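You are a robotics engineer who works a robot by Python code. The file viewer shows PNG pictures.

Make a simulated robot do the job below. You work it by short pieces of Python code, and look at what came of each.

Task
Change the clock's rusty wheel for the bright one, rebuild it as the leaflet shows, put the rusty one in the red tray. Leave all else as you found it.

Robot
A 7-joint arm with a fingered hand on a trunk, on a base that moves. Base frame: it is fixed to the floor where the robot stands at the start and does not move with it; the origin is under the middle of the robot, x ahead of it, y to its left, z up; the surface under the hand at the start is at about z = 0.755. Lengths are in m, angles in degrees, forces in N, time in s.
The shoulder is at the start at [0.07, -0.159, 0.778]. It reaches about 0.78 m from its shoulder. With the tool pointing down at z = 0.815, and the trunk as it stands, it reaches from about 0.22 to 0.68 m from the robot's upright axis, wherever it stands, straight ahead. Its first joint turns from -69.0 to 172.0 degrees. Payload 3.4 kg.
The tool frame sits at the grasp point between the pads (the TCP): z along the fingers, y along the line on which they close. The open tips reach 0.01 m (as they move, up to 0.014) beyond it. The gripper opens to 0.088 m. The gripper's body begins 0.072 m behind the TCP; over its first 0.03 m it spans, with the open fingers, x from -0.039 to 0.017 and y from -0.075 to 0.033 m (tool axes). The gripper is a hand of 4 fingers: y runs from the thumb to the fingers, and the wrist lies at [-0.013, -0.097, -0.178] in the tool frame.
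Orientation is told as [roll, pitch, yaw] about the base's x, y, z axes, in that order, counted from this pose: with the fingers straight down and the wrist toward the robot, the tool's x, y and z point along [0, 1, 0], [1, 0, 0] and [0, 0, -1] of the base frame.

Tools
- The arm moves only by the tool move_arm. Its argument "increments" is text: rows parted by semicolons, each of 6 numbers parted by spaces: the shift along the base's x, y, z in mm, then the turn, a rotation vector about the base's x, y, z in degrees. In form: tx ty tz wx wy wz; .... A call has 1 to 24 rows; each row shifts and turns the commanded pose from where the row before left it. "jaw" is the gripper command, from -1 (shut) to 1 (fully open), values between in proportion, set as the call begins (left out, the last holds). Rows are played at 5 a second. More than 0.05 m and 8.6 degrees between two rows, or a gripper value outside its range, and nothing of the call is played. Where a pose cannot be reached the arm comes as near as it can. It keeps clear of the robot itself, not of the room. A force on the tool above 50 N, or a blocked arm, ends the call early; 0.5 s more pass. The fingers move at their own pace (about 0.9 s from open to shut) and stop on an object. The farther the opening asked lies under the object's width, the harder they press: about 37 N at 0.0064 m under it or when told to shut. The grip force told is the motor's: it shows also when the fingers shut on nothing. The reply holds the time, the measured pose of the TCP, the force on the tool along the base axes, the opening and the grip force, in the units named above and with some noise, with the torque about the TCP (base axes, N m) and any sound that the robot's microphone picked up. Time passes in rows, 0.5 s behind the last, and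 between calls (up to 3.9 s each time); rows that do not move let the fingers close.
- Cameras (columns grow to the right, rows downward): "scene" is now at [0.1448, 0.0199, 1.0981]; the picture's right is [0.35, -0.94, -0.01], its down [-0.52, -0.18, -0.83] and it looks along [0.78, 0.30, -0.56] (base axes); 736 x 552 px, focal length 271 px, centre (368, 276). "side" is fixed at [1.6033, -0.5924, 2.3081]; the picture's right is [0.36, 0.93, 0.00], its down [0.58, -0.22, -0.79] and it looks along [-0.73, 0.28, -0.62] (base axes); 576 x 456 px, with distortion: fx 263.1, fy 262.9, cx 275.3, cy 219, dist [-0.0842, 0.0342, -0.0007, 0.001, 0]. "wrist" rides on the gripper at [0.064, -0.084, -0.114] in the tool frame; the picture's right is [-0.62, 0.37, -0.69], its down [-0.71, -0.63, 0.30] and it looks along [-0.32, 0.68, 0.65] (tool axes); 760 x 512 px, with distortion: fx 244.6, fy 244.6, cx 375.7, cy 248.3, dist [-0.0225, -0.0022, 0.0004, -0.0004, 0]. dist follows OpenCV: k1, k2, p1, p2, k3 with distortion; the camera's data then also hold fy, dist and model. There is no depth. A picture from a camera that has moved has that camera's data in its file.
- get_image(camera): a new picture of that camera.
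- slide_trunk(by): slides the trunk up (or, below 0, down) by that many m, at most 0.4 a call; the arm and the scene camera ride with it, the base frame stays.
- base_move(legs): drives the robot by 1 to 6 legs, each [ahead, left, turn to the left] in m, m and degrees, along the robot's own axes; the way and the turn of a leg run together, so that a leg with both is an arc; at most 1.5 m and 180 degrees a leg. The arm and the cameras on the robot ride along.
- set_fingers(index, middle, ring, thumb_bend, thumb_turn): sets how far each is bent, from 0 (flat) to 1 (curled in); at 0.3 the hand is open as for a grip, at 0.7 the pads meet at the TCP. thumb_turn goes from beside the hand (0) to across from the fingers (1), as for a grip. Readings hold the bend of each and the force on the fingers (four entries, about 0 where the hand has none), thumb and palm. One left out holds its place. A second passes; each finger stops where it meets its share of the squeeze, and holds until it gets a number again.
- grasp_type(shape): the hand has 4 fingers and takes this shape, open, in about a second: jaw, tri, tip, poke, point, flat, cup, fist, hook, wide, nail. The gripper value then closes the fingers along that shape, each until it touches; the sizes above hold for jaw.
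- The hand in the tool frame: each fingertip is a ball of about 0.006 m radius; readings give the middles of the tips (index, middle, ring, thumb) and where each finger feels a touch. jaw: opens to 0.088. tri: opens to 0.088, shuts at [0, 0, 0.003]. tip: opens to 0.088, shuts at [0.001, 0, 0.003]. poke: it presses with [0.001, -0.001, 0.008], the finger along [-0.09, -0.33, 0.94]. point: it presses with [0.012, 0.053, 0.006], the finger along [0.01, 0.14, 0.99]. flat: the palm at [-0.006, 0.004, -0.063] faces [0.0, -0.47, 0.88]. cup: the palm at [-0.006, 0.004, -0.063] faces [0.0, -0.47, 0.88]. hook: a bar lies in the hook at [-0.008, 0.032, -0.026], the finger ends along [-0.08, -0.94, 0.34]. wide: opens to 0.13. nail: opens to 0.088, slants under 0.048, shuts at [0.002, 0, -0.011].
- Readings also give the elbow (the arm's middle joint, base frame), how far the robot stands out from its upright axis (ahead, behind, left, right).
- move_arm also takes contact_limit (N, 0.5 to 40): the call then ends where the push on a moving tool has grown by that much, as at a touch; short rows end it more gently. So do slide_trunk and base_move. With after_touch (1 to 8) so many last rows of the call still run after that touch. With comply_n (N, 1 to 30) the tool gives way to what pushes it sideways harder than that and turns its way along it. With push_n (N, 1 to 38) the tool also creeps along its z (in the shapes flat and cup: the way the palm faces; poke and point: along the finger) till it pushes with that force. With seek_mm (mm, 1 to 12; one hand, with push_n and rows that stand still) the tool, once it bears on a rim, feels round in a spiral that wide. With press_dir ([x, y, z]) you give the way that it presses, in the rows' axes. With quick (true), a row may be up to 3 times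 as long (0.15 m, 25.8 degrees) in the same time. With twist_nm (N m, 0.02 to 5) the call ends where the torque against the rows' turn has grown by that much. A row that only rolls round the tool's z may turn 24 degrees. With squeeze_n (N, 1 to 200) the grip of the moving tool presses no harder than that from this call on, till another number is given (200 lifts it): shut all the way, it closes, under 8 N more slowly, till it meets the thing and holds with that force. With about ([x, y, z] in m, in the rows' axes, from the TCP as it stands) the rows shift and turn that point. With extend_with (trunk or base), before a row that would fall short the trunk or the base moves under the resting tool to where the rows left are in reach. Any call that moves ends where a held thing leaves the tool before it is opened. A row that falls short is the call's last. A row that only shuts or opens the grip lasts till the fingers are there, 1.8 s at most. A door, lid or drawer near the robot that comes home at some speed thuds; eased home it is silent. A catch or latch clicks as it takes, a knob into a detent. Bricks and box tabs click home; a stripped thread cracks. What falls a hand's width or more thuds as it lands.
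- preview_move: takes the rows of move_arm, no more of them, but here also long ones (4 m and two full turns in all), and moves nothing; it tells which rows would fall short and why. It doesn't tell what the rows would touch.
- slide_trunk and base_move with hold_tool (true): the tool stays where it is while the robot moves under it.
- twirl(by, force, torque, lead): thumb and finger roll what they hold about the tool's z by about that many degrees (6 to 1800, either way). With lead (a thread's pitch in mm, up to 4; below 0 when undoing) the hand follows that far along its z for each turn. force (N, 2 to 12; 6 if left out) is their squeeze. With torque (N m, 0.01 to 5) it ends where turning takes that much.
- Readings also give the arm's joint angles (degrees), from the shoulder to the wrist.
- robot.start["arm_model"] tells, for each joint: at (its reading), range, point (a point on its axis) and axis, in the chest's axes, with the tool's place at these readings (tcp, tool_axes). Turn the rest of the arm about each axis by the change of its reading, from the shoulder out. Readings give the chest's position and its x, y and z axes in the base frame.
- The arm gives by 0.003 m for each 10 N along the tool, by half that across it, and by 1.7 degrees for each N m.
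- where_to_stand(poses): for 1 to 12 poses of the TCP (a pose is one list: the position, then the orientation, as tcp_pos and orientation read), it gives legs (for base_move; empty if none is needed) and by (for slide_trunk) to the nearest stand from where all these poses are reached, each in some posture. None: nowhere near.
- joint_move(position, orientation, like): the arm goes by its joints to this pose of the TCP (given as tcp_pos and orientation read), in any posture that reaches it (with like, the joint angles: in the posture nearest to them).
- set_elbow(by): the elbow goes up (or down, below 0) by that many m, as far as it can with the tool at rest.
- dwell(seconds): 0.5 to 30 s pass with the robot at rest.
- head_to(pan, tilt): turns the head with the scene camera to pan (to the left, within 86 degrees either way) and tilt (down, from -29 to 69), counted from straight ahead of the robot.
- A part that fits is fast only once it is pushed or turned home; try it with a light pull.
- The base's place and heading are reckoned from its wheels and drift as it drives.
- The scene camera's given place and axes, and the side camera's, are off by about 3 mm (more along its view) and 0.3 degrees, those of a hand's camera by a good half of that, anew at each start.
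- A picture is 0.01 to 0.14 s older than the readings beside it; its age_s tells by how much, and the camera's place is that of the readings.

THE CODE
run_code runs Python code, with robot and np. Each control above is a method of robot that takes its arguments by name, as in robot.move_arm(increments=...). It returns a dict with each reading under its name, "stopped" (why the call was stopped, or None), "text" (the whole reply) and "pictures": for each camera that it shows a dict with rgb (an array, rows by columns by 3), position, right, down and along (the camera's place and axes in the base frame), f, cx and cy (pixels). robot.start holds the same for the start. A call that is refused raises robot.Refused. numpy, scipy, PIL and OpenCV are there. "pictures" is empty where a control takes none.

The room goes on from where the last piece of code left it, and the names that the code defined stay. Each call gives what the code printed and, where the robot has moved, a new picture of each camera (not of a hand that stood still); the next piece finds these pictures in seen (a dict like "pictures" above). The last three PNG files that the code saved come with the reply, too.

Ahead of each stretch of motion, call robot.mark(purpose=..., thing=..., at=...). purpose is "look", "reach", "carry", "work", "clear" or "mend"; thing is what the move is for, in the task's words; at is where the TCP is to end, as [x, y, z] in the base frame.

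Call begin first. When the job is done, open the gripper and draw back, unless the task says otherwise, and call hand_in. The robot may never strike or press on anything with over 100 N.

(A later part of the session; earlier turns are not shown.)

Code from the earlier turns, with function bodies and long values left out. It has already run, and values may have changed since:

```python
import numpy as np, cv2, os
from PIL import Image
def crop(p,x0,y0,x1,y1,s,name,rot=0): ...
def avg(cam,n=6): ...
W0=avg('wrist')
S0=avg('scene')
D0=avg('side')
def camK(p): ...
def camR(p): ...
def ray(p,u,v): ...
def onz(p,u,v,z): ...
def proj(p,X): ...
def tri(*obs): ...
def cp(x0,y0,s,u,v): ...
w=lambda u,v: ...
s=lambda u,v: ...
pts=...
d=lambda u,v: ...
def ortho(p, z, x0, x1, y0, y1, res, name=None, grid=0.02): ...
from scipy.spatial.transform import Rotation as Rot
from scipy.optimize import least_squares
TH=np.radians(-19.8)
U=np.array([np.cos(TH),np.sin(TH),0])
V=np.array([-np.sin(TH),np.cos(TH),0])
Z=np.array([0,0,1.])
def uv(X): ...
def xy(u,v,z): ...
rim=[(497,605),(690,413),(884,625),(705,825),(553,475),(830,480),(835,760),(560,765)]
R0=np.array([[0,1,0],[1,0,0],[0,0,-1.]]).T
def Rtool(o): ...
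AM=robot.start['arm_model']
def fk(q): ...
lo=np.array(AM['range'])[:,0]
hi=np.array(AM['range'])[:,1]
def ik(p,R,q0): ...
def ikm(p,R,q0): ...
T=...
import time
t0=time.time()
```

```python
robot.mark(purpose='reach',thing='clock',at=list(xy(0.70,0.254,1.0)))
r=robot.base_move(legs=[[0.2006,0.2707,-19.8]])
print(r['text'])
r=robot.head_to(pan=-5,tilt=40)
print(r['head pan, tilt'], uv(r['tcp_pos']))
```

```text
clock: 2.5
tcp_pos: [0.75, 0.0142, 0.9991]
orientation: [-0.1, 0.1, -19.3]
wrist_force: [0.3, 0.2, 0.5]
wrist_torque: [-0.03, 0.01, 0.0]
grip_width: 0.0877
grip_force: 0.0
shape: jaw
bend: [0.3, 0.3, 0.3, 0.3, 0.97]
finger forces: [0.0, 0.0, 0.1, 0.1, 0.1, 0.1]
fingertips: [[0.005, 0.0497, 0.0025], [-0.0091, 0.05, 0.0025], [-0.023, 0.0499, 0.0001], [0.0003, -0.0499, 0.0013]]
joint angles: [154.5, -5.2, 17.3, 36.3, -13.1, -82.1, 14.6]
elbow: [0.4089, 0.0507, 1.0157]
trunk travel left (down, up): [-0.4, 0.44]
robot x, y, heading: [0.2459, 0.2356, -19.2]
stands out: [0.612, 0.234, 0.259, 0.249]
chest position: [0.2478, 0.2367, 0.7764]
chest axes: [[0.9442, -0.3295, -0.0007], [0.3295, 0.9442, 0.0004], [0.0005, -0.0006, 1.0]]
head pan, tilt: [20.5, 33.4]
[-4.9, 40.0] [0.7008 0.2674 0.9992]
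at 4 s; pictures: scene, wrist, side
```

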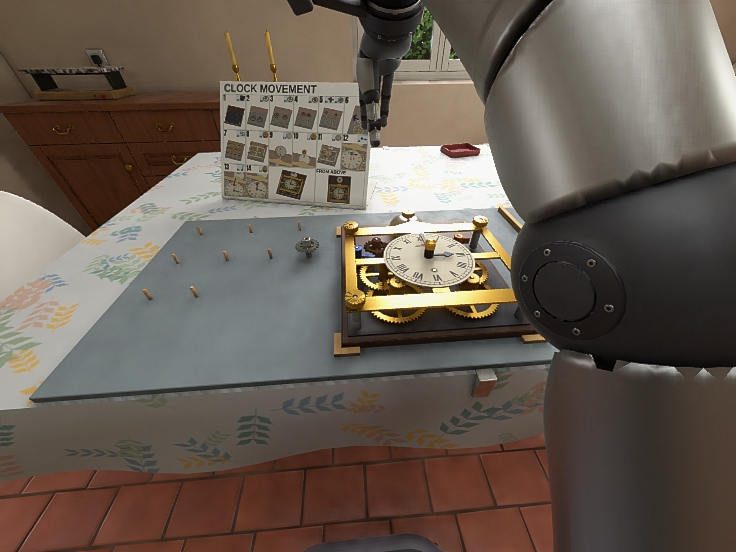

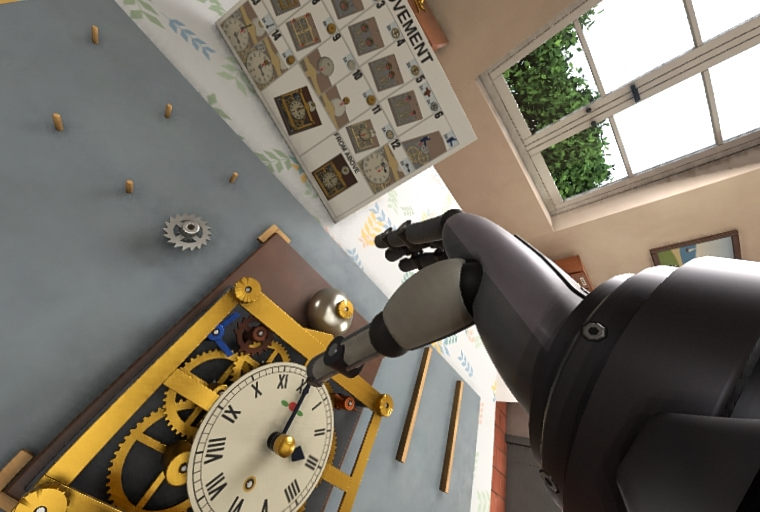

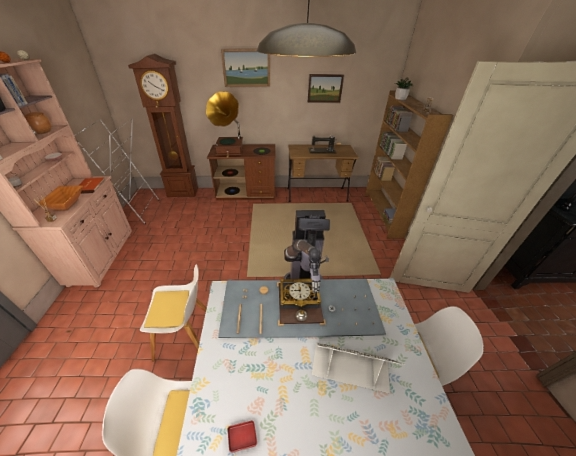

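```python
W1=avg('wrist',8); S1=avg('scene',8)
for k,p in (('W',W1),('S',S1)): print(k,{a:b for a,b in p.items() if a!='rgb'})
# leaflet corners
BL=tri((W1,216,24),(S1,222,197));BR=tri((W1,334,222),(S1,366,209));TR=tri((W1,478,141),(W0,498,148))
print(BL,BR,TR)
BL,BR,TR=BL[0],BR[0],TR[0]
def rect(p,O,ex,ey,wm,hm,res,x0=0,y0=0):
    a=np.arange(x0,wm,res);b=np.arange(hm,y0,-res)
    A,B=np.meshgrid(a,b)
    X=O+A[...,None]*ex+B[...,None]*ey
    q=proj(p,X.reshape(-1,3)).reshape(A.shape+(2,)).astype(np.float32)
    return cv2.remap(p['rgb'],q[...,0],q[...,1],cv2.INTER_LANCZOS4)
ex=(BR-BL);LW=np.linalg.norm(ex);ex/=LW;ey=TR-BR;ey-=ex*(ey@ex);LH=np.linalg.norm(ey);ey/=LH
print(LW,LH,ex,ey,uv(BL),uv(BR),uv(TR))
Image.fromarray(rect(W1,BL,ex,ey,LW,LH,0.0003)).save('a.png')
crop(W1,150,190,410,512,4,'b.png')
crop(S1,280,195,540,365,5,'c.png')
```

```text
W {'position': array([0.6914, 0.1022, 1.1135]), 'right': array([ 0.1434, -0.7085,  0.691 ]), 'down': array([-0.8313, -0.4652, -0.3043]), 'along': array([ 0.5371, -0.5307, -0.6557]), 'f': 244.6, 'cx': 375.7, 'cy': 248.3, 'fy': 244.6, 'dist': array([-0.0225, -0.0022,  0.0004, -0.0004,  0.    ]), 'model': 'radial', 'age_s': 0.122}
S {'position': array([0.3729, 0.1854, 1.0877]), 'right': array([-0.4089, -0.9126, -0.0005]), 'down': array([-0.5863,  0.2631, -0.7662]), 'along': array([ 0.6994, -0.313 , -0.6426]), 'f': 271.1, 'cx': 368.0, 'cy': 276.0, 'age_s': 0.102}
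(array([1.1966, 0.2624, 0.7712]), [0.00013003910878874286, 0.00013003910878887104]) (array([ 0.9727, -0.0718,  0.7665]), [0.005317436520367496, 0.00531743652036749]) (array([ 1.1354, -0.1848,  1.0093]), [0.0010692082938878857, 0.0010692082938877402])
0.40227509204261114 0.31330587119057024 [-0.5564 -0.8308 -0.0117] [ 0.5201 -0.3592  0.7749] [1.0369 0.6522 0.7712] [0.9396 0.2619 0.7665] [1.1309 0.2107 1.0093]
at 4 s; pictures: a.png, b.png, c.png
```

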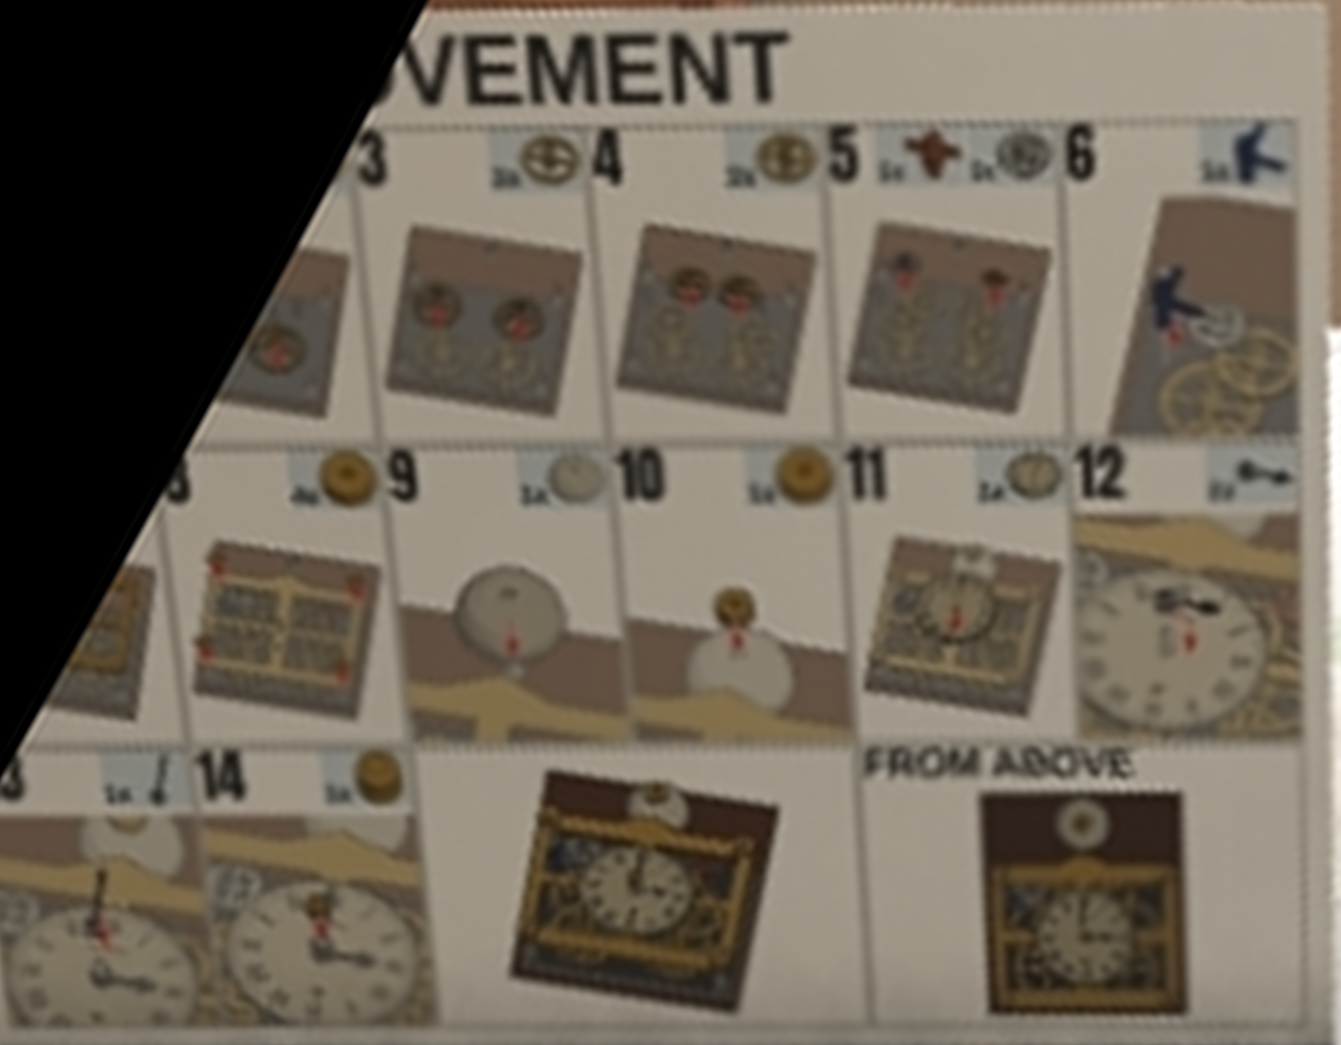

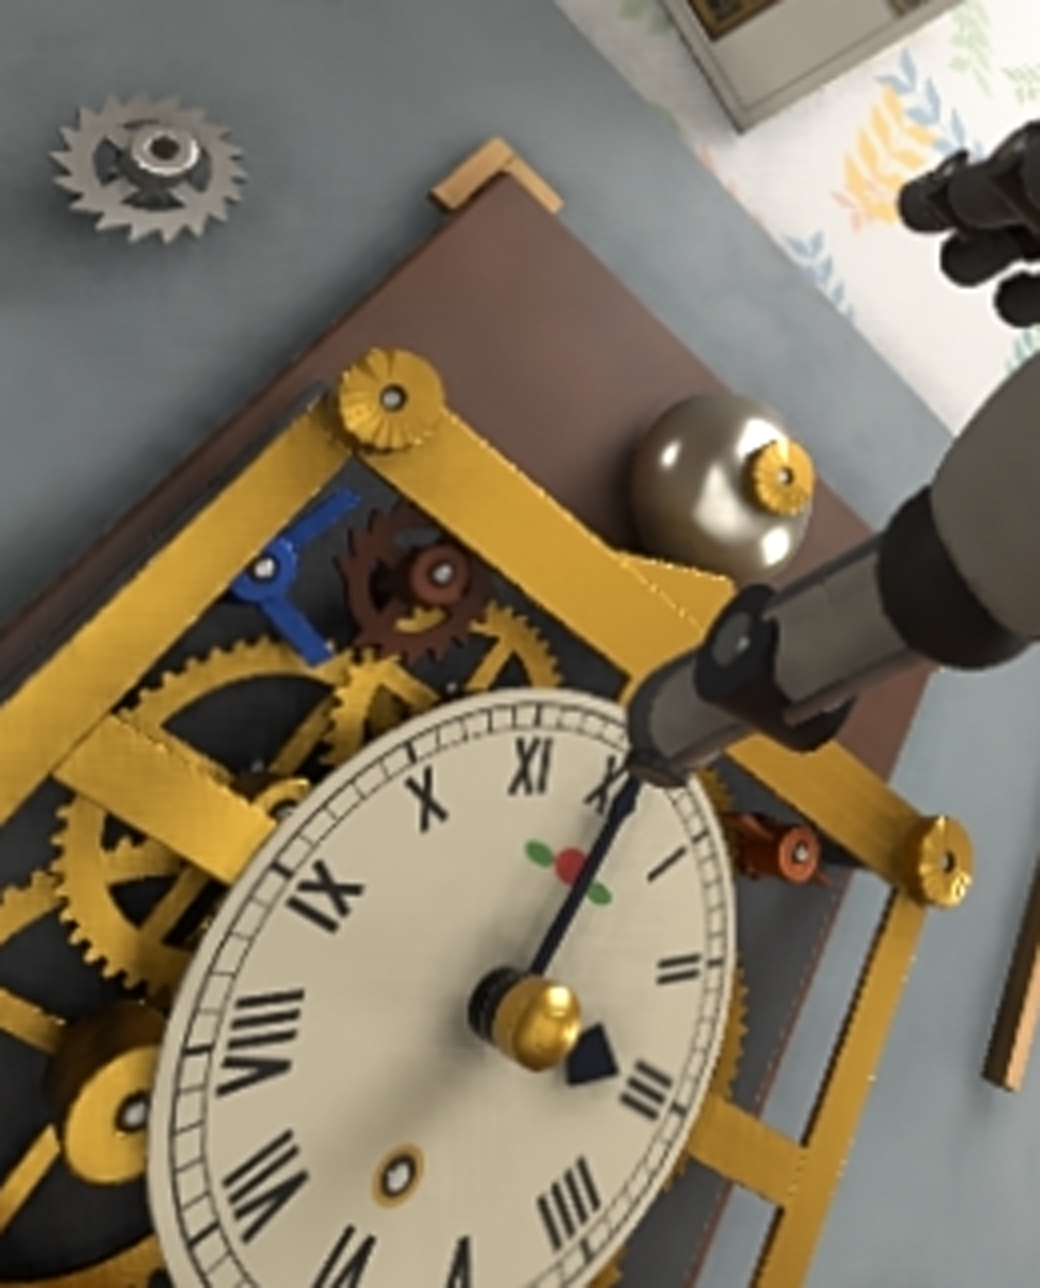

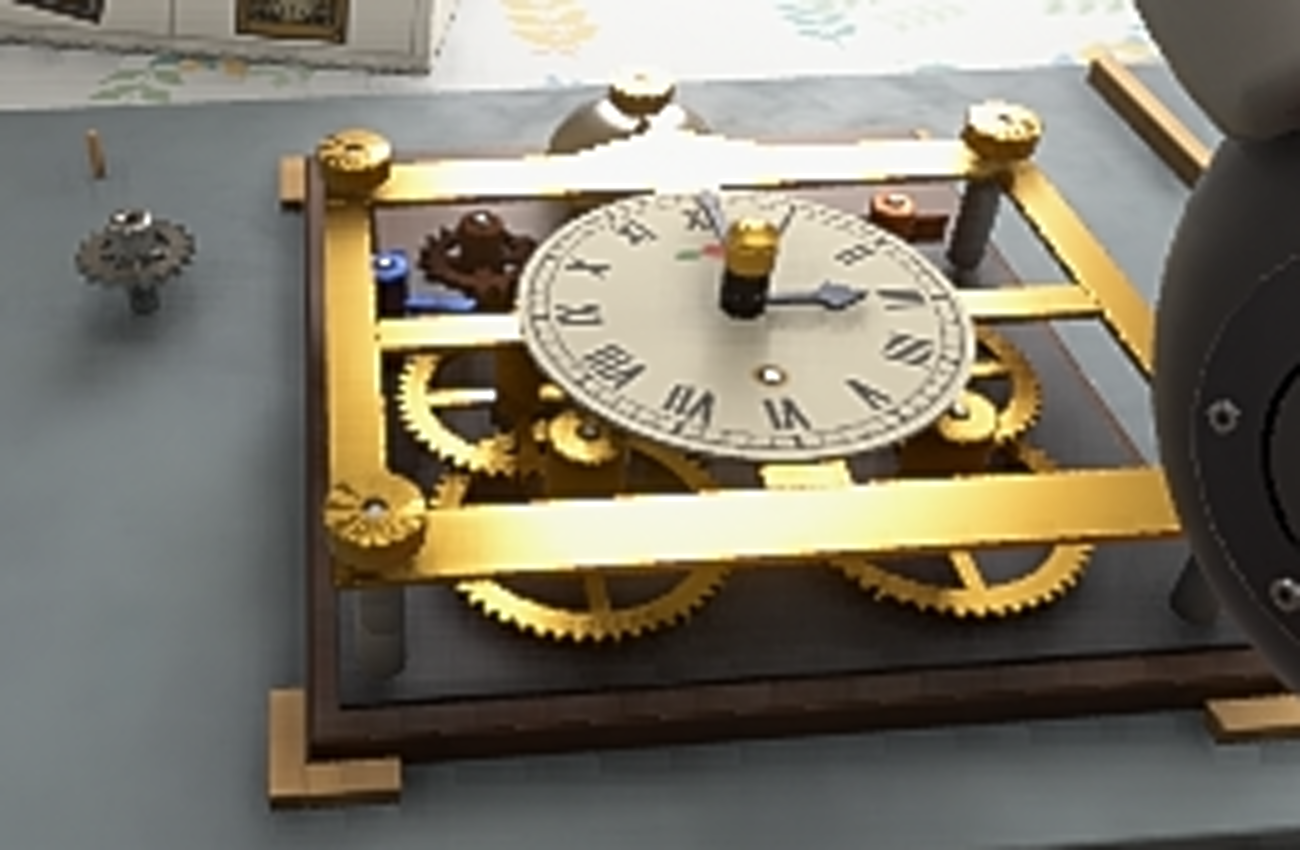

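```python
w1=lambda u,v:(W1,)+cp(150,190,4,u,v)
s1=lambda u,v:(S1,)+cp(280,195,5,u,v)
pts={'nutFL':(w1(393,398),s1(354,150)),'nutFR':(w1(947,862),s1(1003,123)),'bellnut':(w1(785,476),s1(642,86)),
'anchor':(w1(264,567),s1(389,260)),'rusty':(w1(442,573),s1(480,217)),'fly':(w1(801,853),s1(893,200)),'bright':(w1(165,148),s1(131,214)),
'dialpin':(w1(398,1176),s1(771,375)),'arbL':(w1(133,1113),s1(590,430)),'nutNL':((W1,35,507),s1(375,509))}
for k,o in pts.items():
    X,e=tri(*o);print(k,uv(X),np.round(e,4))
def orthoT(p,z,u0,u1,v0,v1,res,name=None,grid=0.02):
    us=np.arange(u1,u0,-res); vs=np.arange(v1,v0,-res)
    A,B=np.meshgrid(us,vs,indexing='ij')
    X=A[...,None]*U+B[...,None]*V+z*Z
    q=proj(p,X.reshape(-1,3)).reshape(A.shape+(2,)).astype(np.float32)
    im=cv2.remap(p['rgb'],q[...,0],q[...,1],cv2.INTER_CUBIC)
    if grid:
        ov=im.copy()
        gu=np.arange(np.ceil(u0/grid)*grid,u1,grid);gv=np.arange(np.ceil(v0/grid)*grid,v1,grid)
        for x in gu:
            r=int(round((u1-x)/res)); cv2.line(ov,(0,r),(im.shape[1],r),(0,255,255),1)
        for y in gv:
            c=int(round((v1-y)/res)); cv2.line(ov,(c,0),(c,im.shape[0]),(0,255,255),1)
        im=cv2.addWeighted(im,.75,ov,.25,0)
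        for x in gu:
            r=int(round((u1-x)/res)); cv2.putText(im,'%.3f'%x,(2,r-2),0,.4,(255,255,0),1)
        for y in gv:
            c=int(round((v1-y)/res)); cv2.putText(im,'%.3f'%y,(c+2,12),0,.4,(255,255,0),1)
    if name: Image.fromarray(im).save(name)
    return im
orthoT(W1,0.838,0.49,0.80,0.02,0.42,0.0003,'a.png');
orthoT(S1,0.838,0.49,0.80,0.02,0.42,0.0003,'b.png');
orthoT(W0,0.838,0.49,0.80,0.02,0.42,0.0003,'c.png');
```

```text
nutFL [0.7097 0.3012 0.852 ] [0.0015 0.0015]
nutFR [0.7118 0.0676 0.8503] [0.0024 0.0024]
bellnut [0.7826 0.1844 0.8345] [0.0021 0.0021]
anchor [0.6671 0.2923 0.8337] [0.0024 0.0024]
rusty [0.6901 0.2587 0.8346] [0.0016 0.0016]
fly [0.6914 0.1114 0.8328] [0.0024 0.0024]
bright [0.7327 0.3857 0.816 ] [0.0013 0.0013]
dialpin [0.5882 0.1838 0.8404] [0.0019 0.0019]
arbL [0.5777 0.2382 0.8321] [0.002 0.002]
nutNL [0.5335 0.302  0.8485] [0.0029 0.0029]
at 4 s; pictures: a.png, b.png, c.png
```

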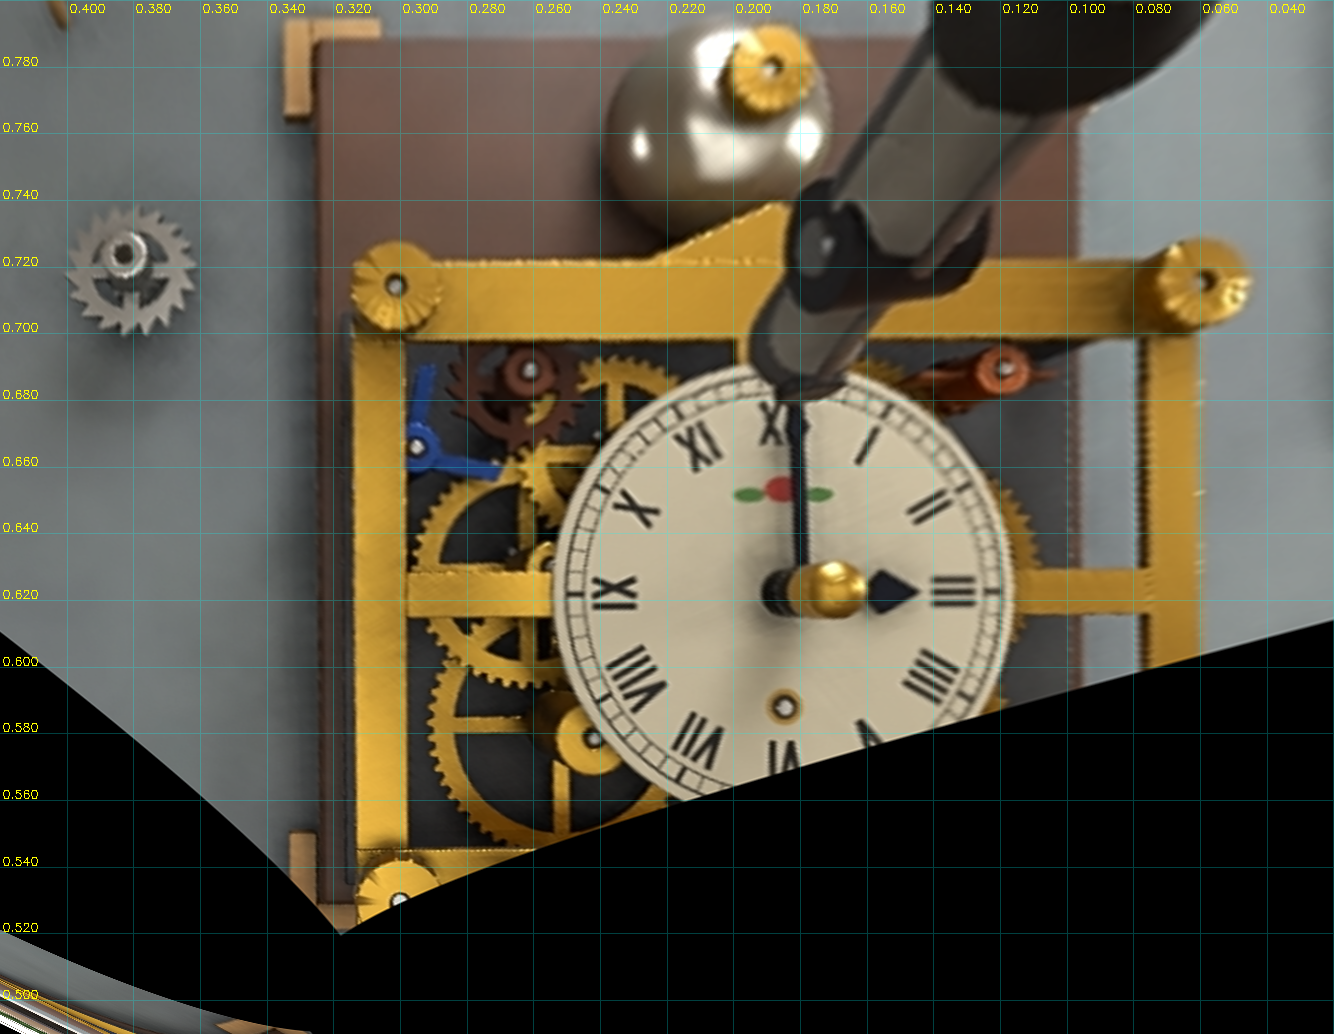

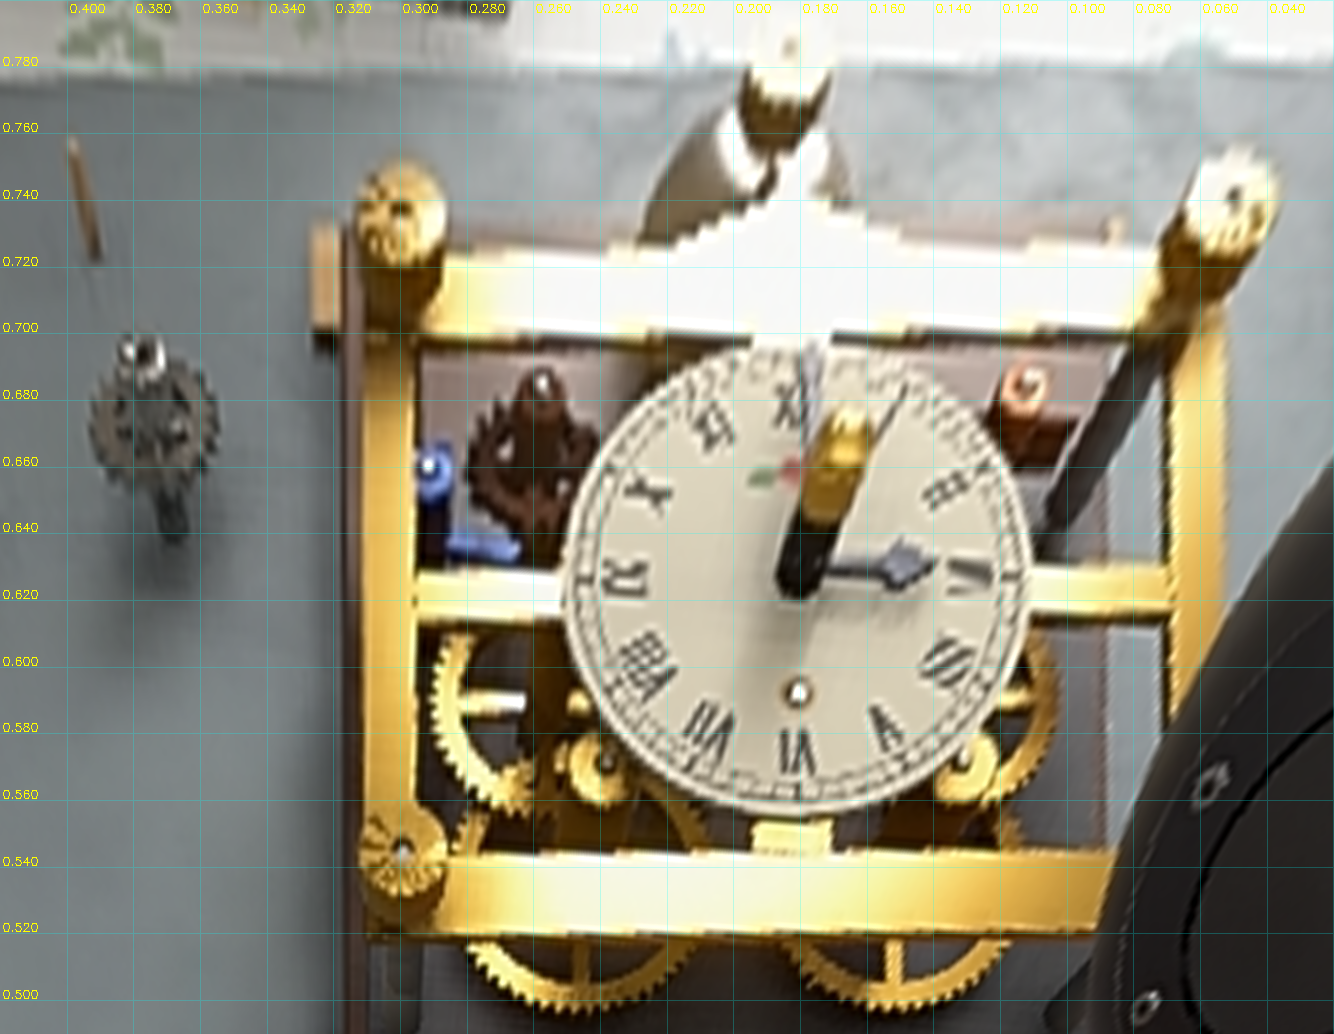

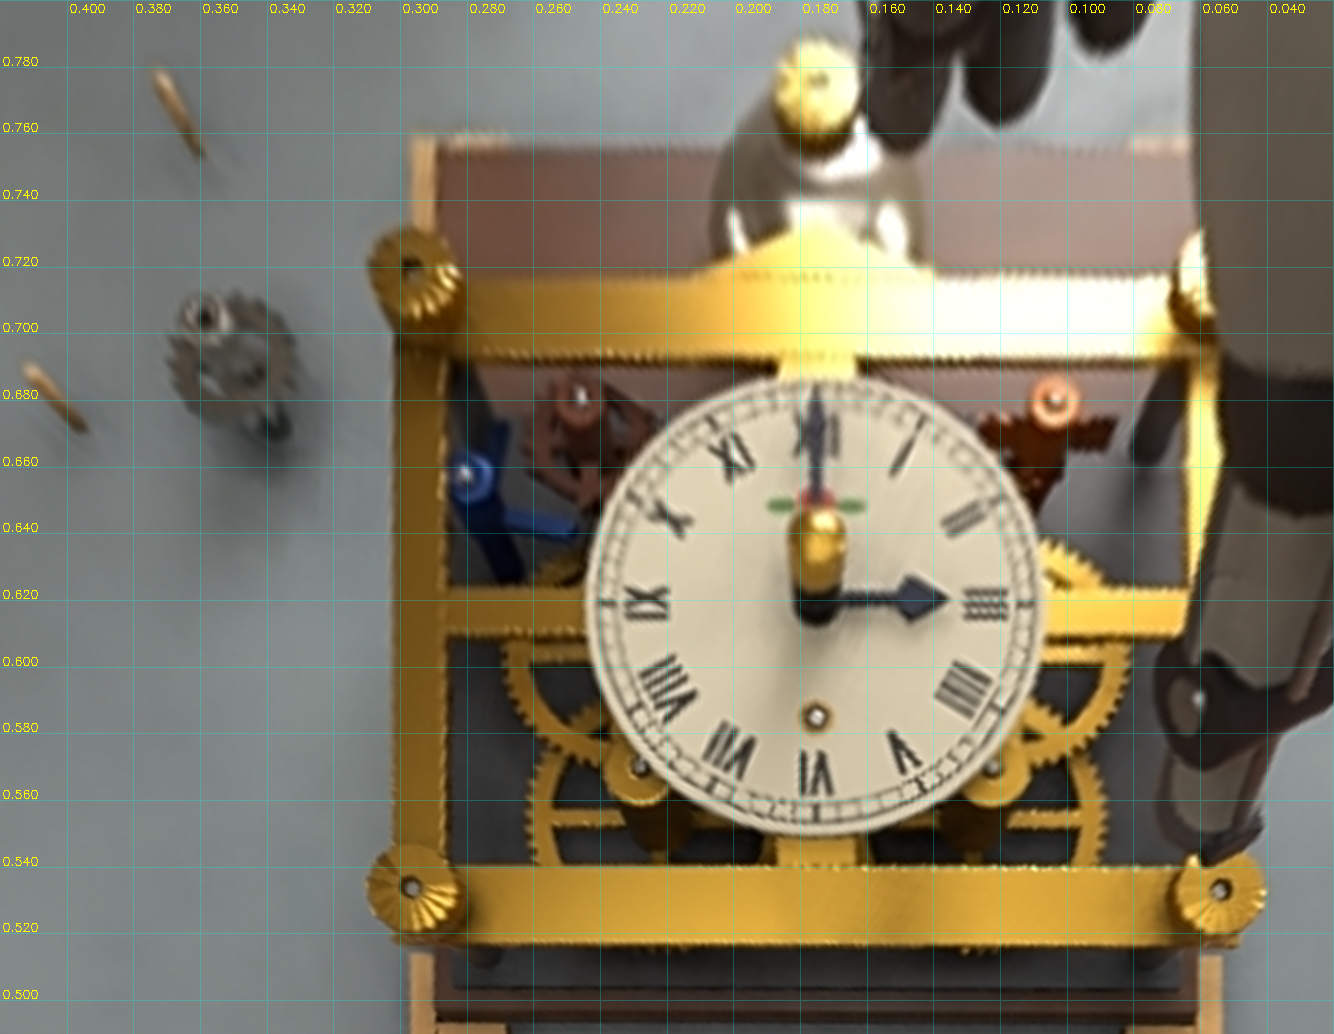

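```python
YAW0=np.degrees(TH)
def RT(yaw=0,roll=0,pitch=0):
    # orientation in table axes: roll about u, pitch about v, yaw about z
    return Rot.from_euler('z',YAW0,degrees=True).as_matrix()@Rot.from_euler('xyz',[roll,pitch,yaw],degrees=True).as_matrix()@R0
ST={'r':r}
def cur():
    r=ST['r']; return np.array(r['tcp_pos']),Rtool(r['orientation'])
def oriT(R): return Rot.from_matrix(Rot.from_euler('z',-YAW0,degrees=True).as_matrix()@R@R0.T).as_euler('xyz',degrees=True)
CMD={'p':cur()[0],'R':cur()[1]}
def sync(): CMD['p'],CMD['R']=cur()
def show(r,extra=True):
    ST['r']=r
    p,R=cur();F=np.array(r['wrist_force']);T_=np.array(r['wrist_torque'])
    print('t',r['clock'],'uvz',uv(p),'ori',np.round(oriT(R),1),'F',np.round(uv(F),2),'T',np.round(uv(T_),3),'w',r['grip_width'],'gf',r['grip_force'],'stop',r['stopped'])
    if extra:
        print('   cmd',uv(CMD['p']),'tips',r['fingertips'],'ff',r['finger forces'],'q',r['joint angles'])
        known=('clock','tcp_pos','orientation','wrist_force','wrist_torque','grip_width','grip_force','shape','bend','finger forces','fingertips','joint angles','elbow','trunk travel','robot x','stands out','chest','head pan')
        for l in r['text'].split('\n'):
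            if not l.startswith(known): print('   >',l)
    return r
def fmt(rows): return '; '.join(' '.join('%.3f'%x for x in row) for row in rows)
def rows_from(poses,p0=None,Rr=None):
    p0=CMD['p'] if p0 is None else p0; Rr=CMD['R'] if Rr is None else Rr
    rows=[]
    for p,R in poses:
        rows.append(np.r_[(p-p0)*1000,np.degrees(Rot.from_matrix(R@Rr.T).as_rotvec())]);p0,Rr=p,R
    return rows
def path(wps,R1=None,step=0.04,rstep=7.0,rad=0.025,n=None,ease=True):
    # smooth path through table-frame waypoints, rounded corners, eased ends
    P=[CMD['p']]+[xy(*w) for w in wps]; Ra=CMD['R']; R1=Ra if R1 is None else R1
    pts=[P[0]]
    for i in range(1,len(P)-1):
        a=P[i-1]-P[i];b=P[i+1]-P[i];la,lb=np.linalg.norm(a),np.linalg.norm(b)
        ra=min(rad,la*.5);rb=min(rad,lb*.5)
        A=P[i]+a/max(la,1e-9)*ra;B=P[i]+b/max(lb,1e-9)*rb
        for t in np.linspace(0,1,12): pts.append((1-t)**2*A+2*t*(1-t)*P[i]+t*t*B)
    pts.append(P[-1]);pts=np.array(pts)
    sarr=np.r_[0,np.cumsum(np.linalg.norm(np.diff(pts,axis=0),axis=1))+1e-12*np.arange(1,len(pts))];L=sarr[-1]
    rv=Rot.from_matrix(R1@Ra.T).as_rotvec();ang=np.degrees(np.linalg.norm(rv))
    k=1.3 if ease else 1
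    if n is None: n=int(max(np.ceil(k*L/step),np.ceil(k*ang/rstep),1))
    t=np.arange(1,n+1)/n
    f=(0.4*t+0.6*(3*t*t-2*t**3)) if ease else t
    return [(np.array([np.interp(x*L,sarr,pts[:,j]) for j in range(3)]),Rot.from_rotvec(rv*x).as_matrix()@Ra) for x in f]
def play(poses,hold=0,extra=True,**kw):
    poses=list(poses)+[poses[-1]]*hold
    rows=rows_from(poses)
    assert len(rows)<=24,len(rows)
    r=robot.move_arm(increments=fmt(rows),**kw)
    CMD['p'],CMD['R']=poses[-1]
    show(r,extra)
    if r['stopped']: sync()
    return r
def prev(poses):
    r=robot.preview_move(increments=fmt(rows_from(poses)));print(r['text'] if isinstance(r,dict) else r)
def J(wd): return wd/0.044-1
def avg(cam,n=6):
    ps=[robot.get_image(camera=cam) for i in range(n)]
    ps=[p['pictures'][cam] if 'pictures' in p else p for p in ps]
    q=dict(ps[-1]); q['rgb']=np.clip(np.mean([p['rgb'].astype(float) for p in ps],0)+.5,0,255).astype(np.uint8)
    for k in ('position','right','down','along'): q[k]=np.mean([p[k] for p in ps],0)
    q['sd']=np.std([p['position'] for p in ps],0)
    return q
W1=avg('wrist',8);S1=avg('scene',8);print(W1['sd'],W1['position'])
robot.mark(purpose='reach',thing='far left frame nut',at=list(xy(0.710,0.301,0.849)))
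show(robot.grasp_type(shape='tri'))
play(path([(0.710,0.301,0.905)],RT(0)),jaw=J(0.046))
W2=avg('wrist',8);S2=avg('scene',4)
```

```text
[0. 0. 0.] [0.6914 0.1022 1.1135]
t 4.7 uvz [0.7008 0.2674 0.9992] ori [-0.1  0.1  0.5] F [-0.97 -0.24  0.  ] T [ 0.021  0.029 -0.01 ] w 0.0864 gf 0.0 stop None
   cmd [0.7008 0.2674 0.9992] tips [[0.007, 0.0492, 0.0021], [-0.0077, 0.0499, 0.003], [-0.0212, -0.0059, -0.0412], [0.0003, -0.0499, 0.0013]] ff [0.0, 0.0, 0.0, 0.0, 0.0, 0.0] q [154.5, -5.2, 17.3, 36.3, -13.1, -82.1, 14.6]
t 7.0 uvz [0.7089 0.3007 0.9065] ori [-0.1  0.2  0. ] F [ 0.37 -0.72  0.3 ] T [-0.013  0.006  0.02 ] w 0.0455 gf 0.1 stop None
   cmd [0.71  0.301 0.905] tips [[0.0062, 0.0283, 0.0035], [-0.007, 0.0285, 0.003], [-0.0204, -0.006, -0.046], [0.0006, -0.0298, 0.0024]] ff [0.0, 0.1, 0.1, 0.0, 0.0, 0.1] q [160.8, -7.1, 17.3, 64.3, -12.4, -60.6, 22.2]
   > joints allow a turn about the tool's z of: [20.0, -80.0]
at 7 s; pictures: scene, wrist, side
```

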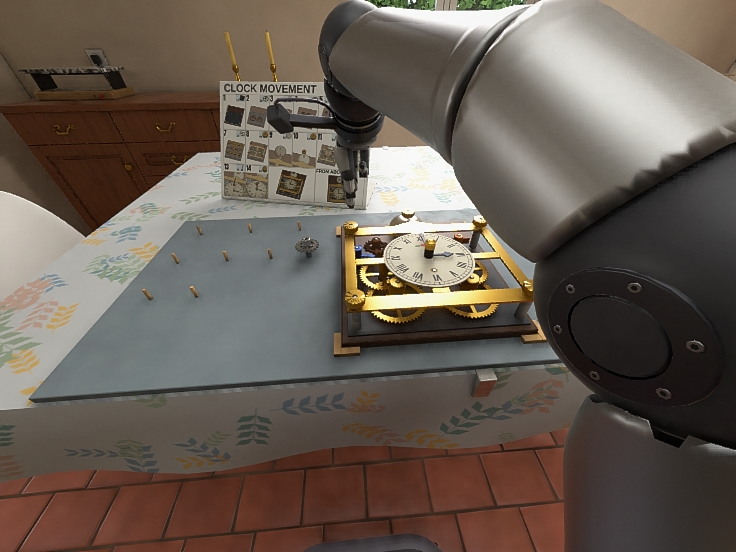

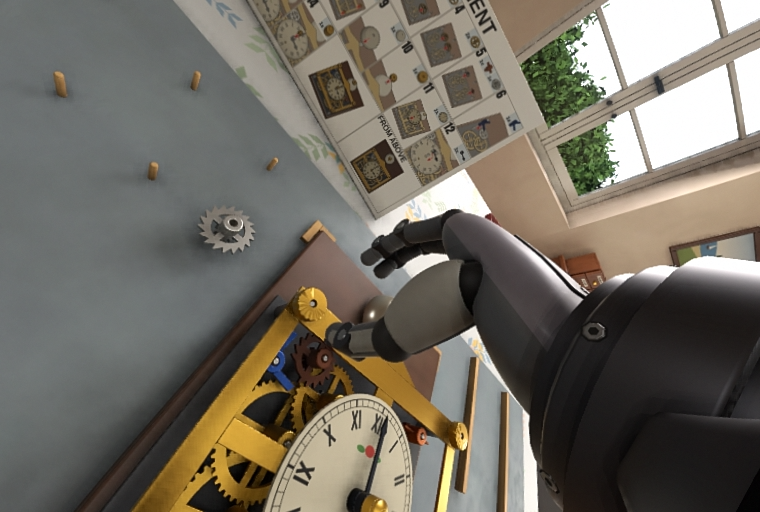

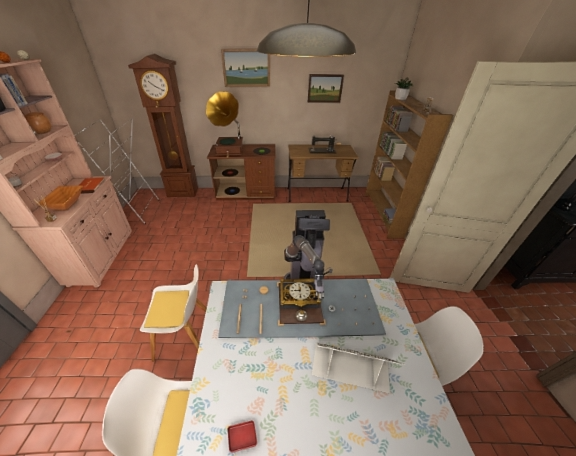

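```python
def mount(Wp,p,R): return R.T@(np.array(Wp['position'])-p), R.T@camR(Wp).T
print(mount(W2,*cur()))
print(mount(W0,np.array(robot.start['tcp_pos']),Rtool(robot.start['orientation'])))
g=robot.get_image(camera='wrist');print({k:v for k,v in g.items() if k!='rgb'})
def zoomgrid(items,name,half=20,s=10,cols=4):
    tiles=[]
    for it in items:
        p,u,v=it[:3];x0=int(round(u))-half;y0=int(round(v))-half
        im=cv2.copyMakeBorder(p['rgb'],100,100,100,100,cv2.BORDER_CONSTANT)[y0+100:y0+100+2*half+1,x0+100:x0+100+2*half+1]
        im=cv2.resize(im,None,fx=s,fy=s,interpolation=cv2.INTER_CUBIC)
        c=(int((u-x0+.5)*s),int((v-y0+.5)*s))
        cv2.drawMarker(im,c,(0,255,0),cv2.MARKER_CROSS,9,1)
        cv2.putText(im,'%.1f,%.1f %s'%(u,v,it[3] if len(it)>3 else ''),(2,12),0,.45,(255,255,255),1)
        tiles.append(im)
    while len(tiles)%cols: tiles.append(np.zeros_like(tiles[0]))
    Image.fromarray(np.vstack([np.hstack(tiles[i:i+cols]) for i in range(0,len(tiles),cols)])).save(name)
G={'nutFL':(0.7097,0.3012,0.850),'nutFR':(0.7118,0.0676,0.850),'anchor':(0.6671,0.2923,0.8337),'rusty':(0.6901,0.2587,0.8346),'fly':(0.6914,0.1114,0.8328),'bright':(0.7327,0.3857,0.816)}
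it=[]
for p in (W1,W2):
    for k,g in G.items():
        q=proj(p,xy(*g))[0];it.append((p,q[0],q[1],k))
zoomgrid(it,'a.png',half=18,s=9,cols=4)
Image.fromarray(rect(W2,BL,ex,ey,LW,LH,0.0003)).save('b.png')
```

```text
(array([ 0.0642, -0.0833, -0.1151]), array([[-0.6211, -0.7137, -0.3238],
       [ 0.368 , -0.6303,  0.6836],
       [-0.692 ,  0.3054,  0.6541]]))
(array([ 0.0646, -0.0847, -0.1131]), array([[-0.6192, -0.7149, -0.3248],
       [ 0.366 , -0.6287,  0.6861],
       [-0.6947,  0.3059,  0.651 ]]))
{'stopped': None, 'text': 'taken', 'taken': '', 'pictures': {'wrist': {'position': array([0.7126, 0.1315, 1.0218]), 'right': array([ 0.1385, -0.7087,  0.6918]), 'down': array([-0.836 , -0.4582, -0.302 ]), 'along': array([ 0.5309, -0.5364, -0.6559]), 'f': 244.6, 'cx': 375.7, 'cy': 248.3, 'fy': 244.6, 'dist': array([-0.0225, -0.0022,  0.0004, -0.0004,  0.    ]), 'model': 'radial', 'age_s': 0.113, 'rgb': array([[[110, 115, 113],
        [112, 117, 116],
        [111, 116, 116],
        ...,
        [254, 255, 255],
        [254, 254, 254],
        [255, 254, 254]],

       [[111, 116, 114],
        [112, 117, 115],
        [111, 115, 114],
        ...,
        [255, 255, 255],
        [254, 255, 255],
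        [255, 255, 255]],

       [[112, 117, 114],
        [112, 117, 115],
        [111, 115, 114],
        ...,
        [255, 255, 255],
        [255, 255, 255],
        [254, 254, 255]],

       ...,

       [[ 96,  97,  96],
        [ 94,  97,  95],
        [ 94,  97,  95],
        ...,
        [  4,   4,   4],
        [  3,   3,   4],
        [  4,   3,   5]],

       [[ 95,  97,  95],
        [ 94,  97,  95],
        [ 94,  96,  95],
        ...,
        [  5,   3,   4],
        [  5,   4,   5],
        [  5,   4,   5]],

       [[ 94,  96,  94],
        [ 93,  96,  94],
        [ 93,  96,  94],
        ...,
        [  4,   3,   4],
        [  6,   4,   5],
        [  5,   3,   4]]], shape=(512, 760, 3), dtype=uint8)}}}
at 7 s; pictures: a.png, b.png
```

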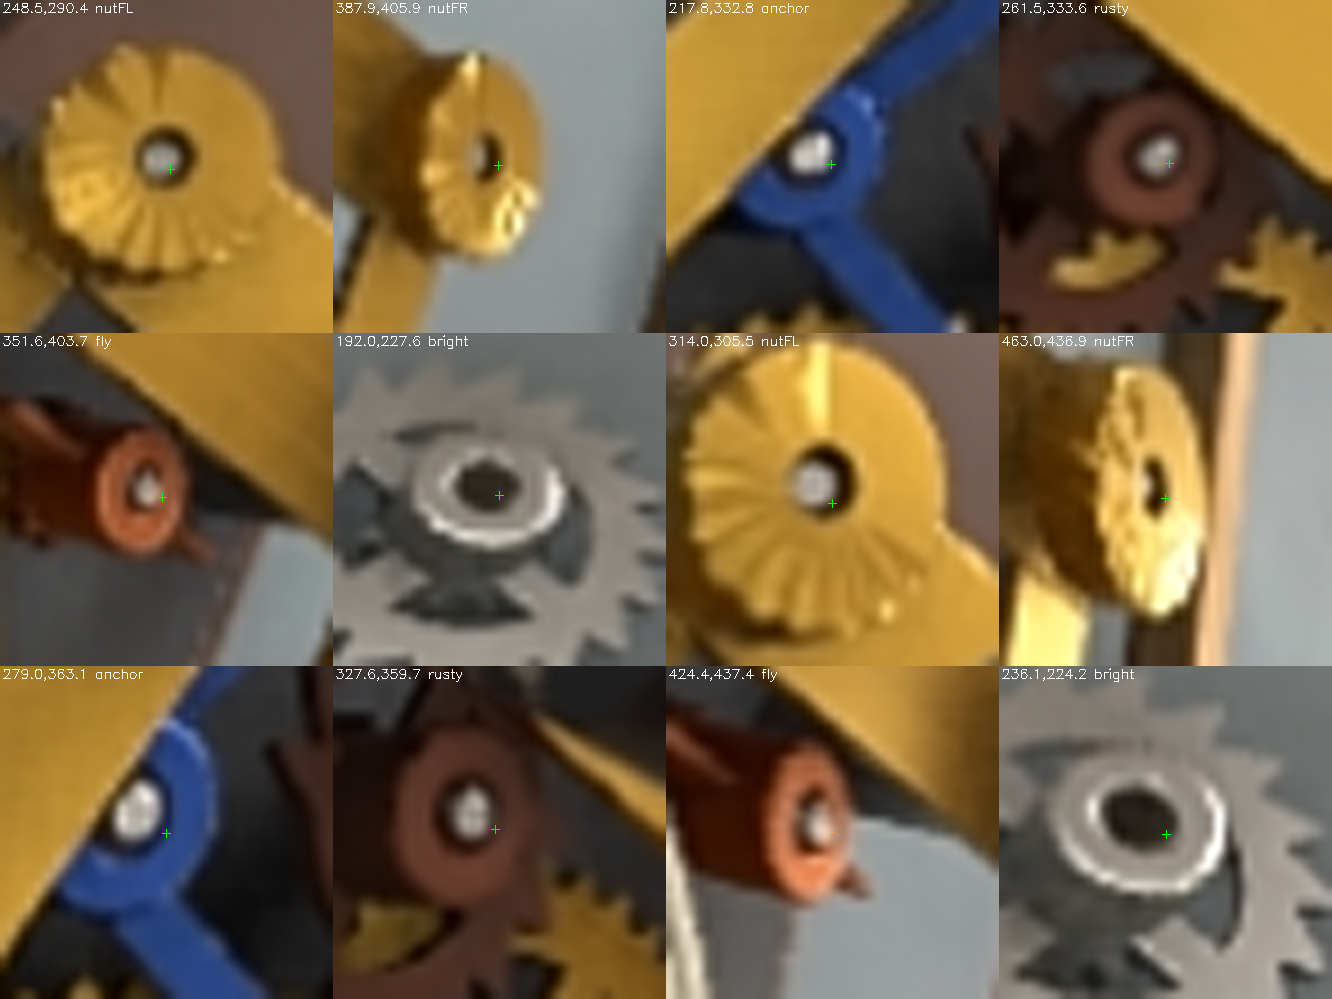

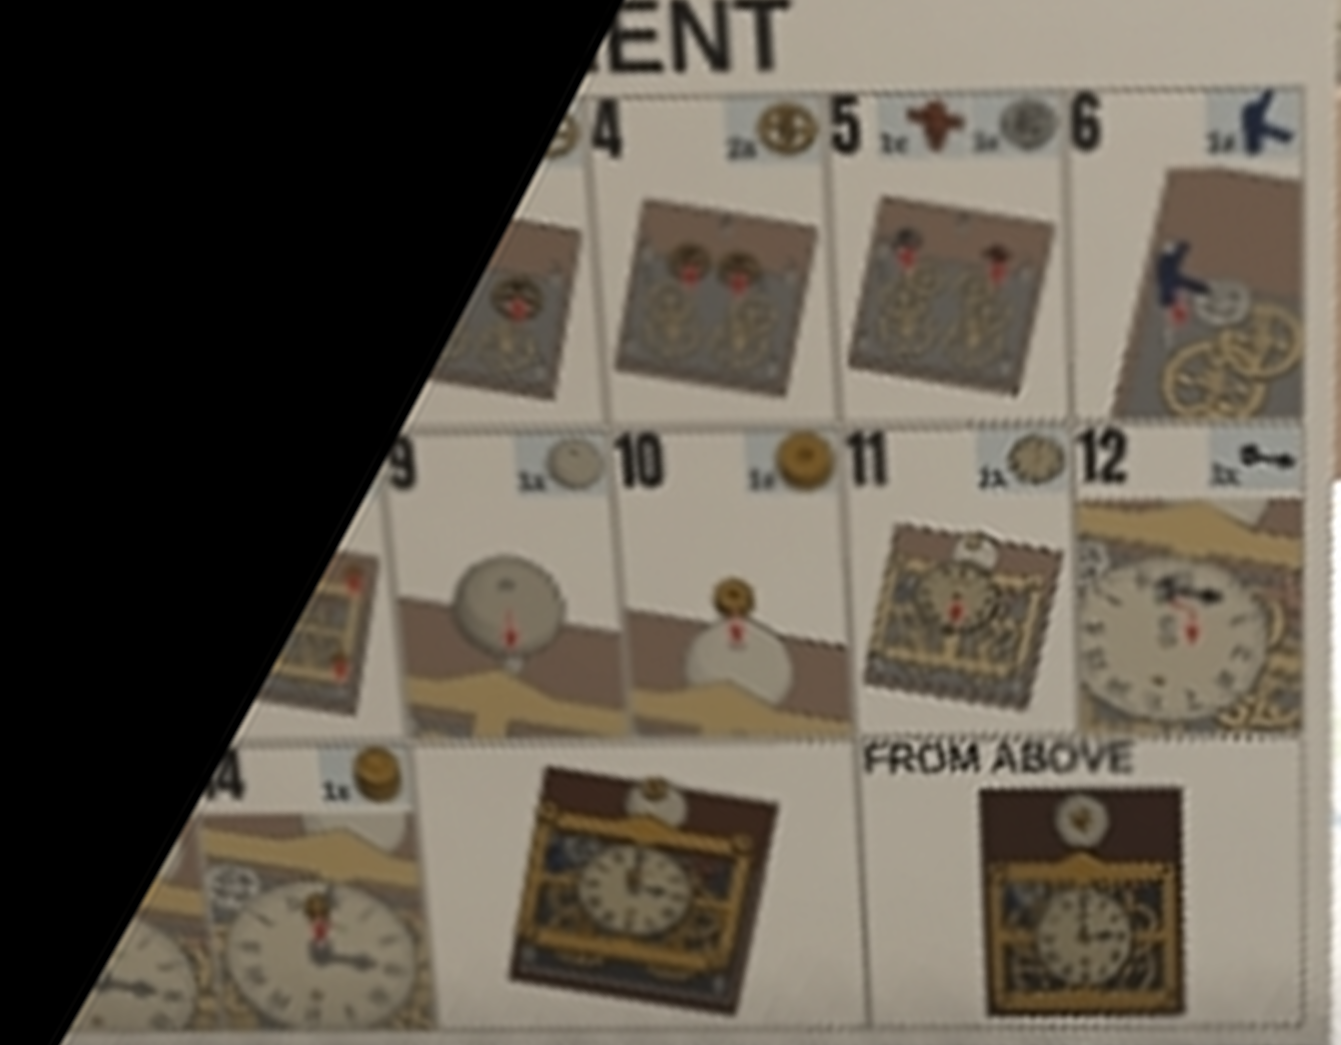

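```python
def zoomgrid(items,name,half=20,s=10,cols=4,mark=True):
    tiles=[];ZG.clear();ZG.update(half=half,s=s,cols=cols,org=[])
    for it in items:
        p,u,v=it[:3];x0=int(round(u))-half;y0=int(round(v))-half
        im=cv2.copyMakeBorder(p['rgb'],200,200,200,200,cv2.BORDER_CONSTANT)[y0+200:y0+200+2*half+1,x0+200:x0+200+2*half+1]
        im=cv2.resize(im,None,fx=s,fy=s,interpolation=cv2.INTER_CUBIC)
        c=(int((u-x0+.5)*s),int((v-y0+.5)*s))
        if mark: cv2.drawMarker(im,c,(0,255,0),cv2.MARKER_CROSS,9,1)
        cv2.putText(im,'%.1f,%.1f %s'%(u,v,it[3] if len(it)>3 else ''),(2,12),0,.45,(255,255,255),1)
        tiles.append(im);ZG['org'].append((p,x0,y0))
    while len(tiles)%cols: tiles.append(np.zeros_like(tiles[0]))
    Image.fromarray(np.vstack([np.hstack(tiles[i:i+cols]) for i in range(0,len(tiles),cols)])).save(name)
ZG={}
def zg(X,Y):
    T_=(2*ZG['half']+1)*ZG['s'];i=int(Y//T_)*ZG['cols']+int(X//T_);p,x0,y0=ZG['org'][i]
    return (p,)+cp(x0,y0,ZG['s'],X%T_,Y%T_)
zoomgrid(it,'/tmp/x.png',half=18,s=9,cols=4)
OBS={'nutFL':[zg(165,157),zg(821,483)],'nutFR':[zg(484,156),zg(1153,486)],'anchor':[zg(811,154),zg(138,811)],'rusty':[zg(1158,157),zg(471,811)],'fly':[zg(148,491),zg(818,823)],'bright':[zg(484,485),zg(1140,817)]}
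for k,o in OBS.items():
    X,e=tri(*o);print(k,uv(X),np.round(e,5))
MS=[mount(W2,*cur()),mount(W0,np.array(robot.start['tcp_pos']),Rtool(robot.start['orientation']))]
def Mmean(): return np.mean([m[0] for m in MS],0), Rot.from_matrix([m[1] for m in MS]).mean().as_matrix()
def truepose(Wp=None):
    if Wp is None: Wp=robot.get_image(camera='wrist')['pictures']['wrist']
    t,Rm=Mmean();R=camR(Wp).T@Rm.T;return np.array(Wp['position'])-R@t,R
p,R=truepose(W2);print(uv(p),oriT(R))
# where do the fingertips show?
tips=np.array(ST['r']['fingertips'])
q=proj(W2,p+tips@R.T);print(q)
im=cv2.resize(W2['rgb'][220:370,300:450],None,fx=8,fy=8,interpolation=cv2.INTER_CUBIC)
for a,t in zip(q,tips):
    dd=np.linalg.norm(p+R@t-W2['position'])
    cv2.circle(im,(int((a[0]-300+.5)*8),int((a[1]-220+.5)*8)),int(0.006/dd*244.6*8),(0,255,0),1)
Image.fromarray(im).save('a.png')
```

```text
nutFL [0.711  0.3025 0.8485] [0.0002 0.0002]
nutFR [0.7116 0.0712 0.8503] [0.0002 0.0002]
anchor [0.6676 0.2941 0.8304] [0.0003 0.0003]
rusty [0.6915 0.2589 0.8294] [0.0003 0.0003]
fly [0.6916 0.1128 0.8312] [0.0003 0.0003]
bright [0.7342 0.3885 0.8118] [0.0002 0.0002]
[0.7093 0.3006 0.9073] [-0.0322  0.2985 -0.0208]
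[[369.6874 257.953 ]
 [381.7428 270.3985]
 [441.7816 311.0744]
 [336.8236 334.0362]]
at 7 s; pictures: x.png, a.png
```

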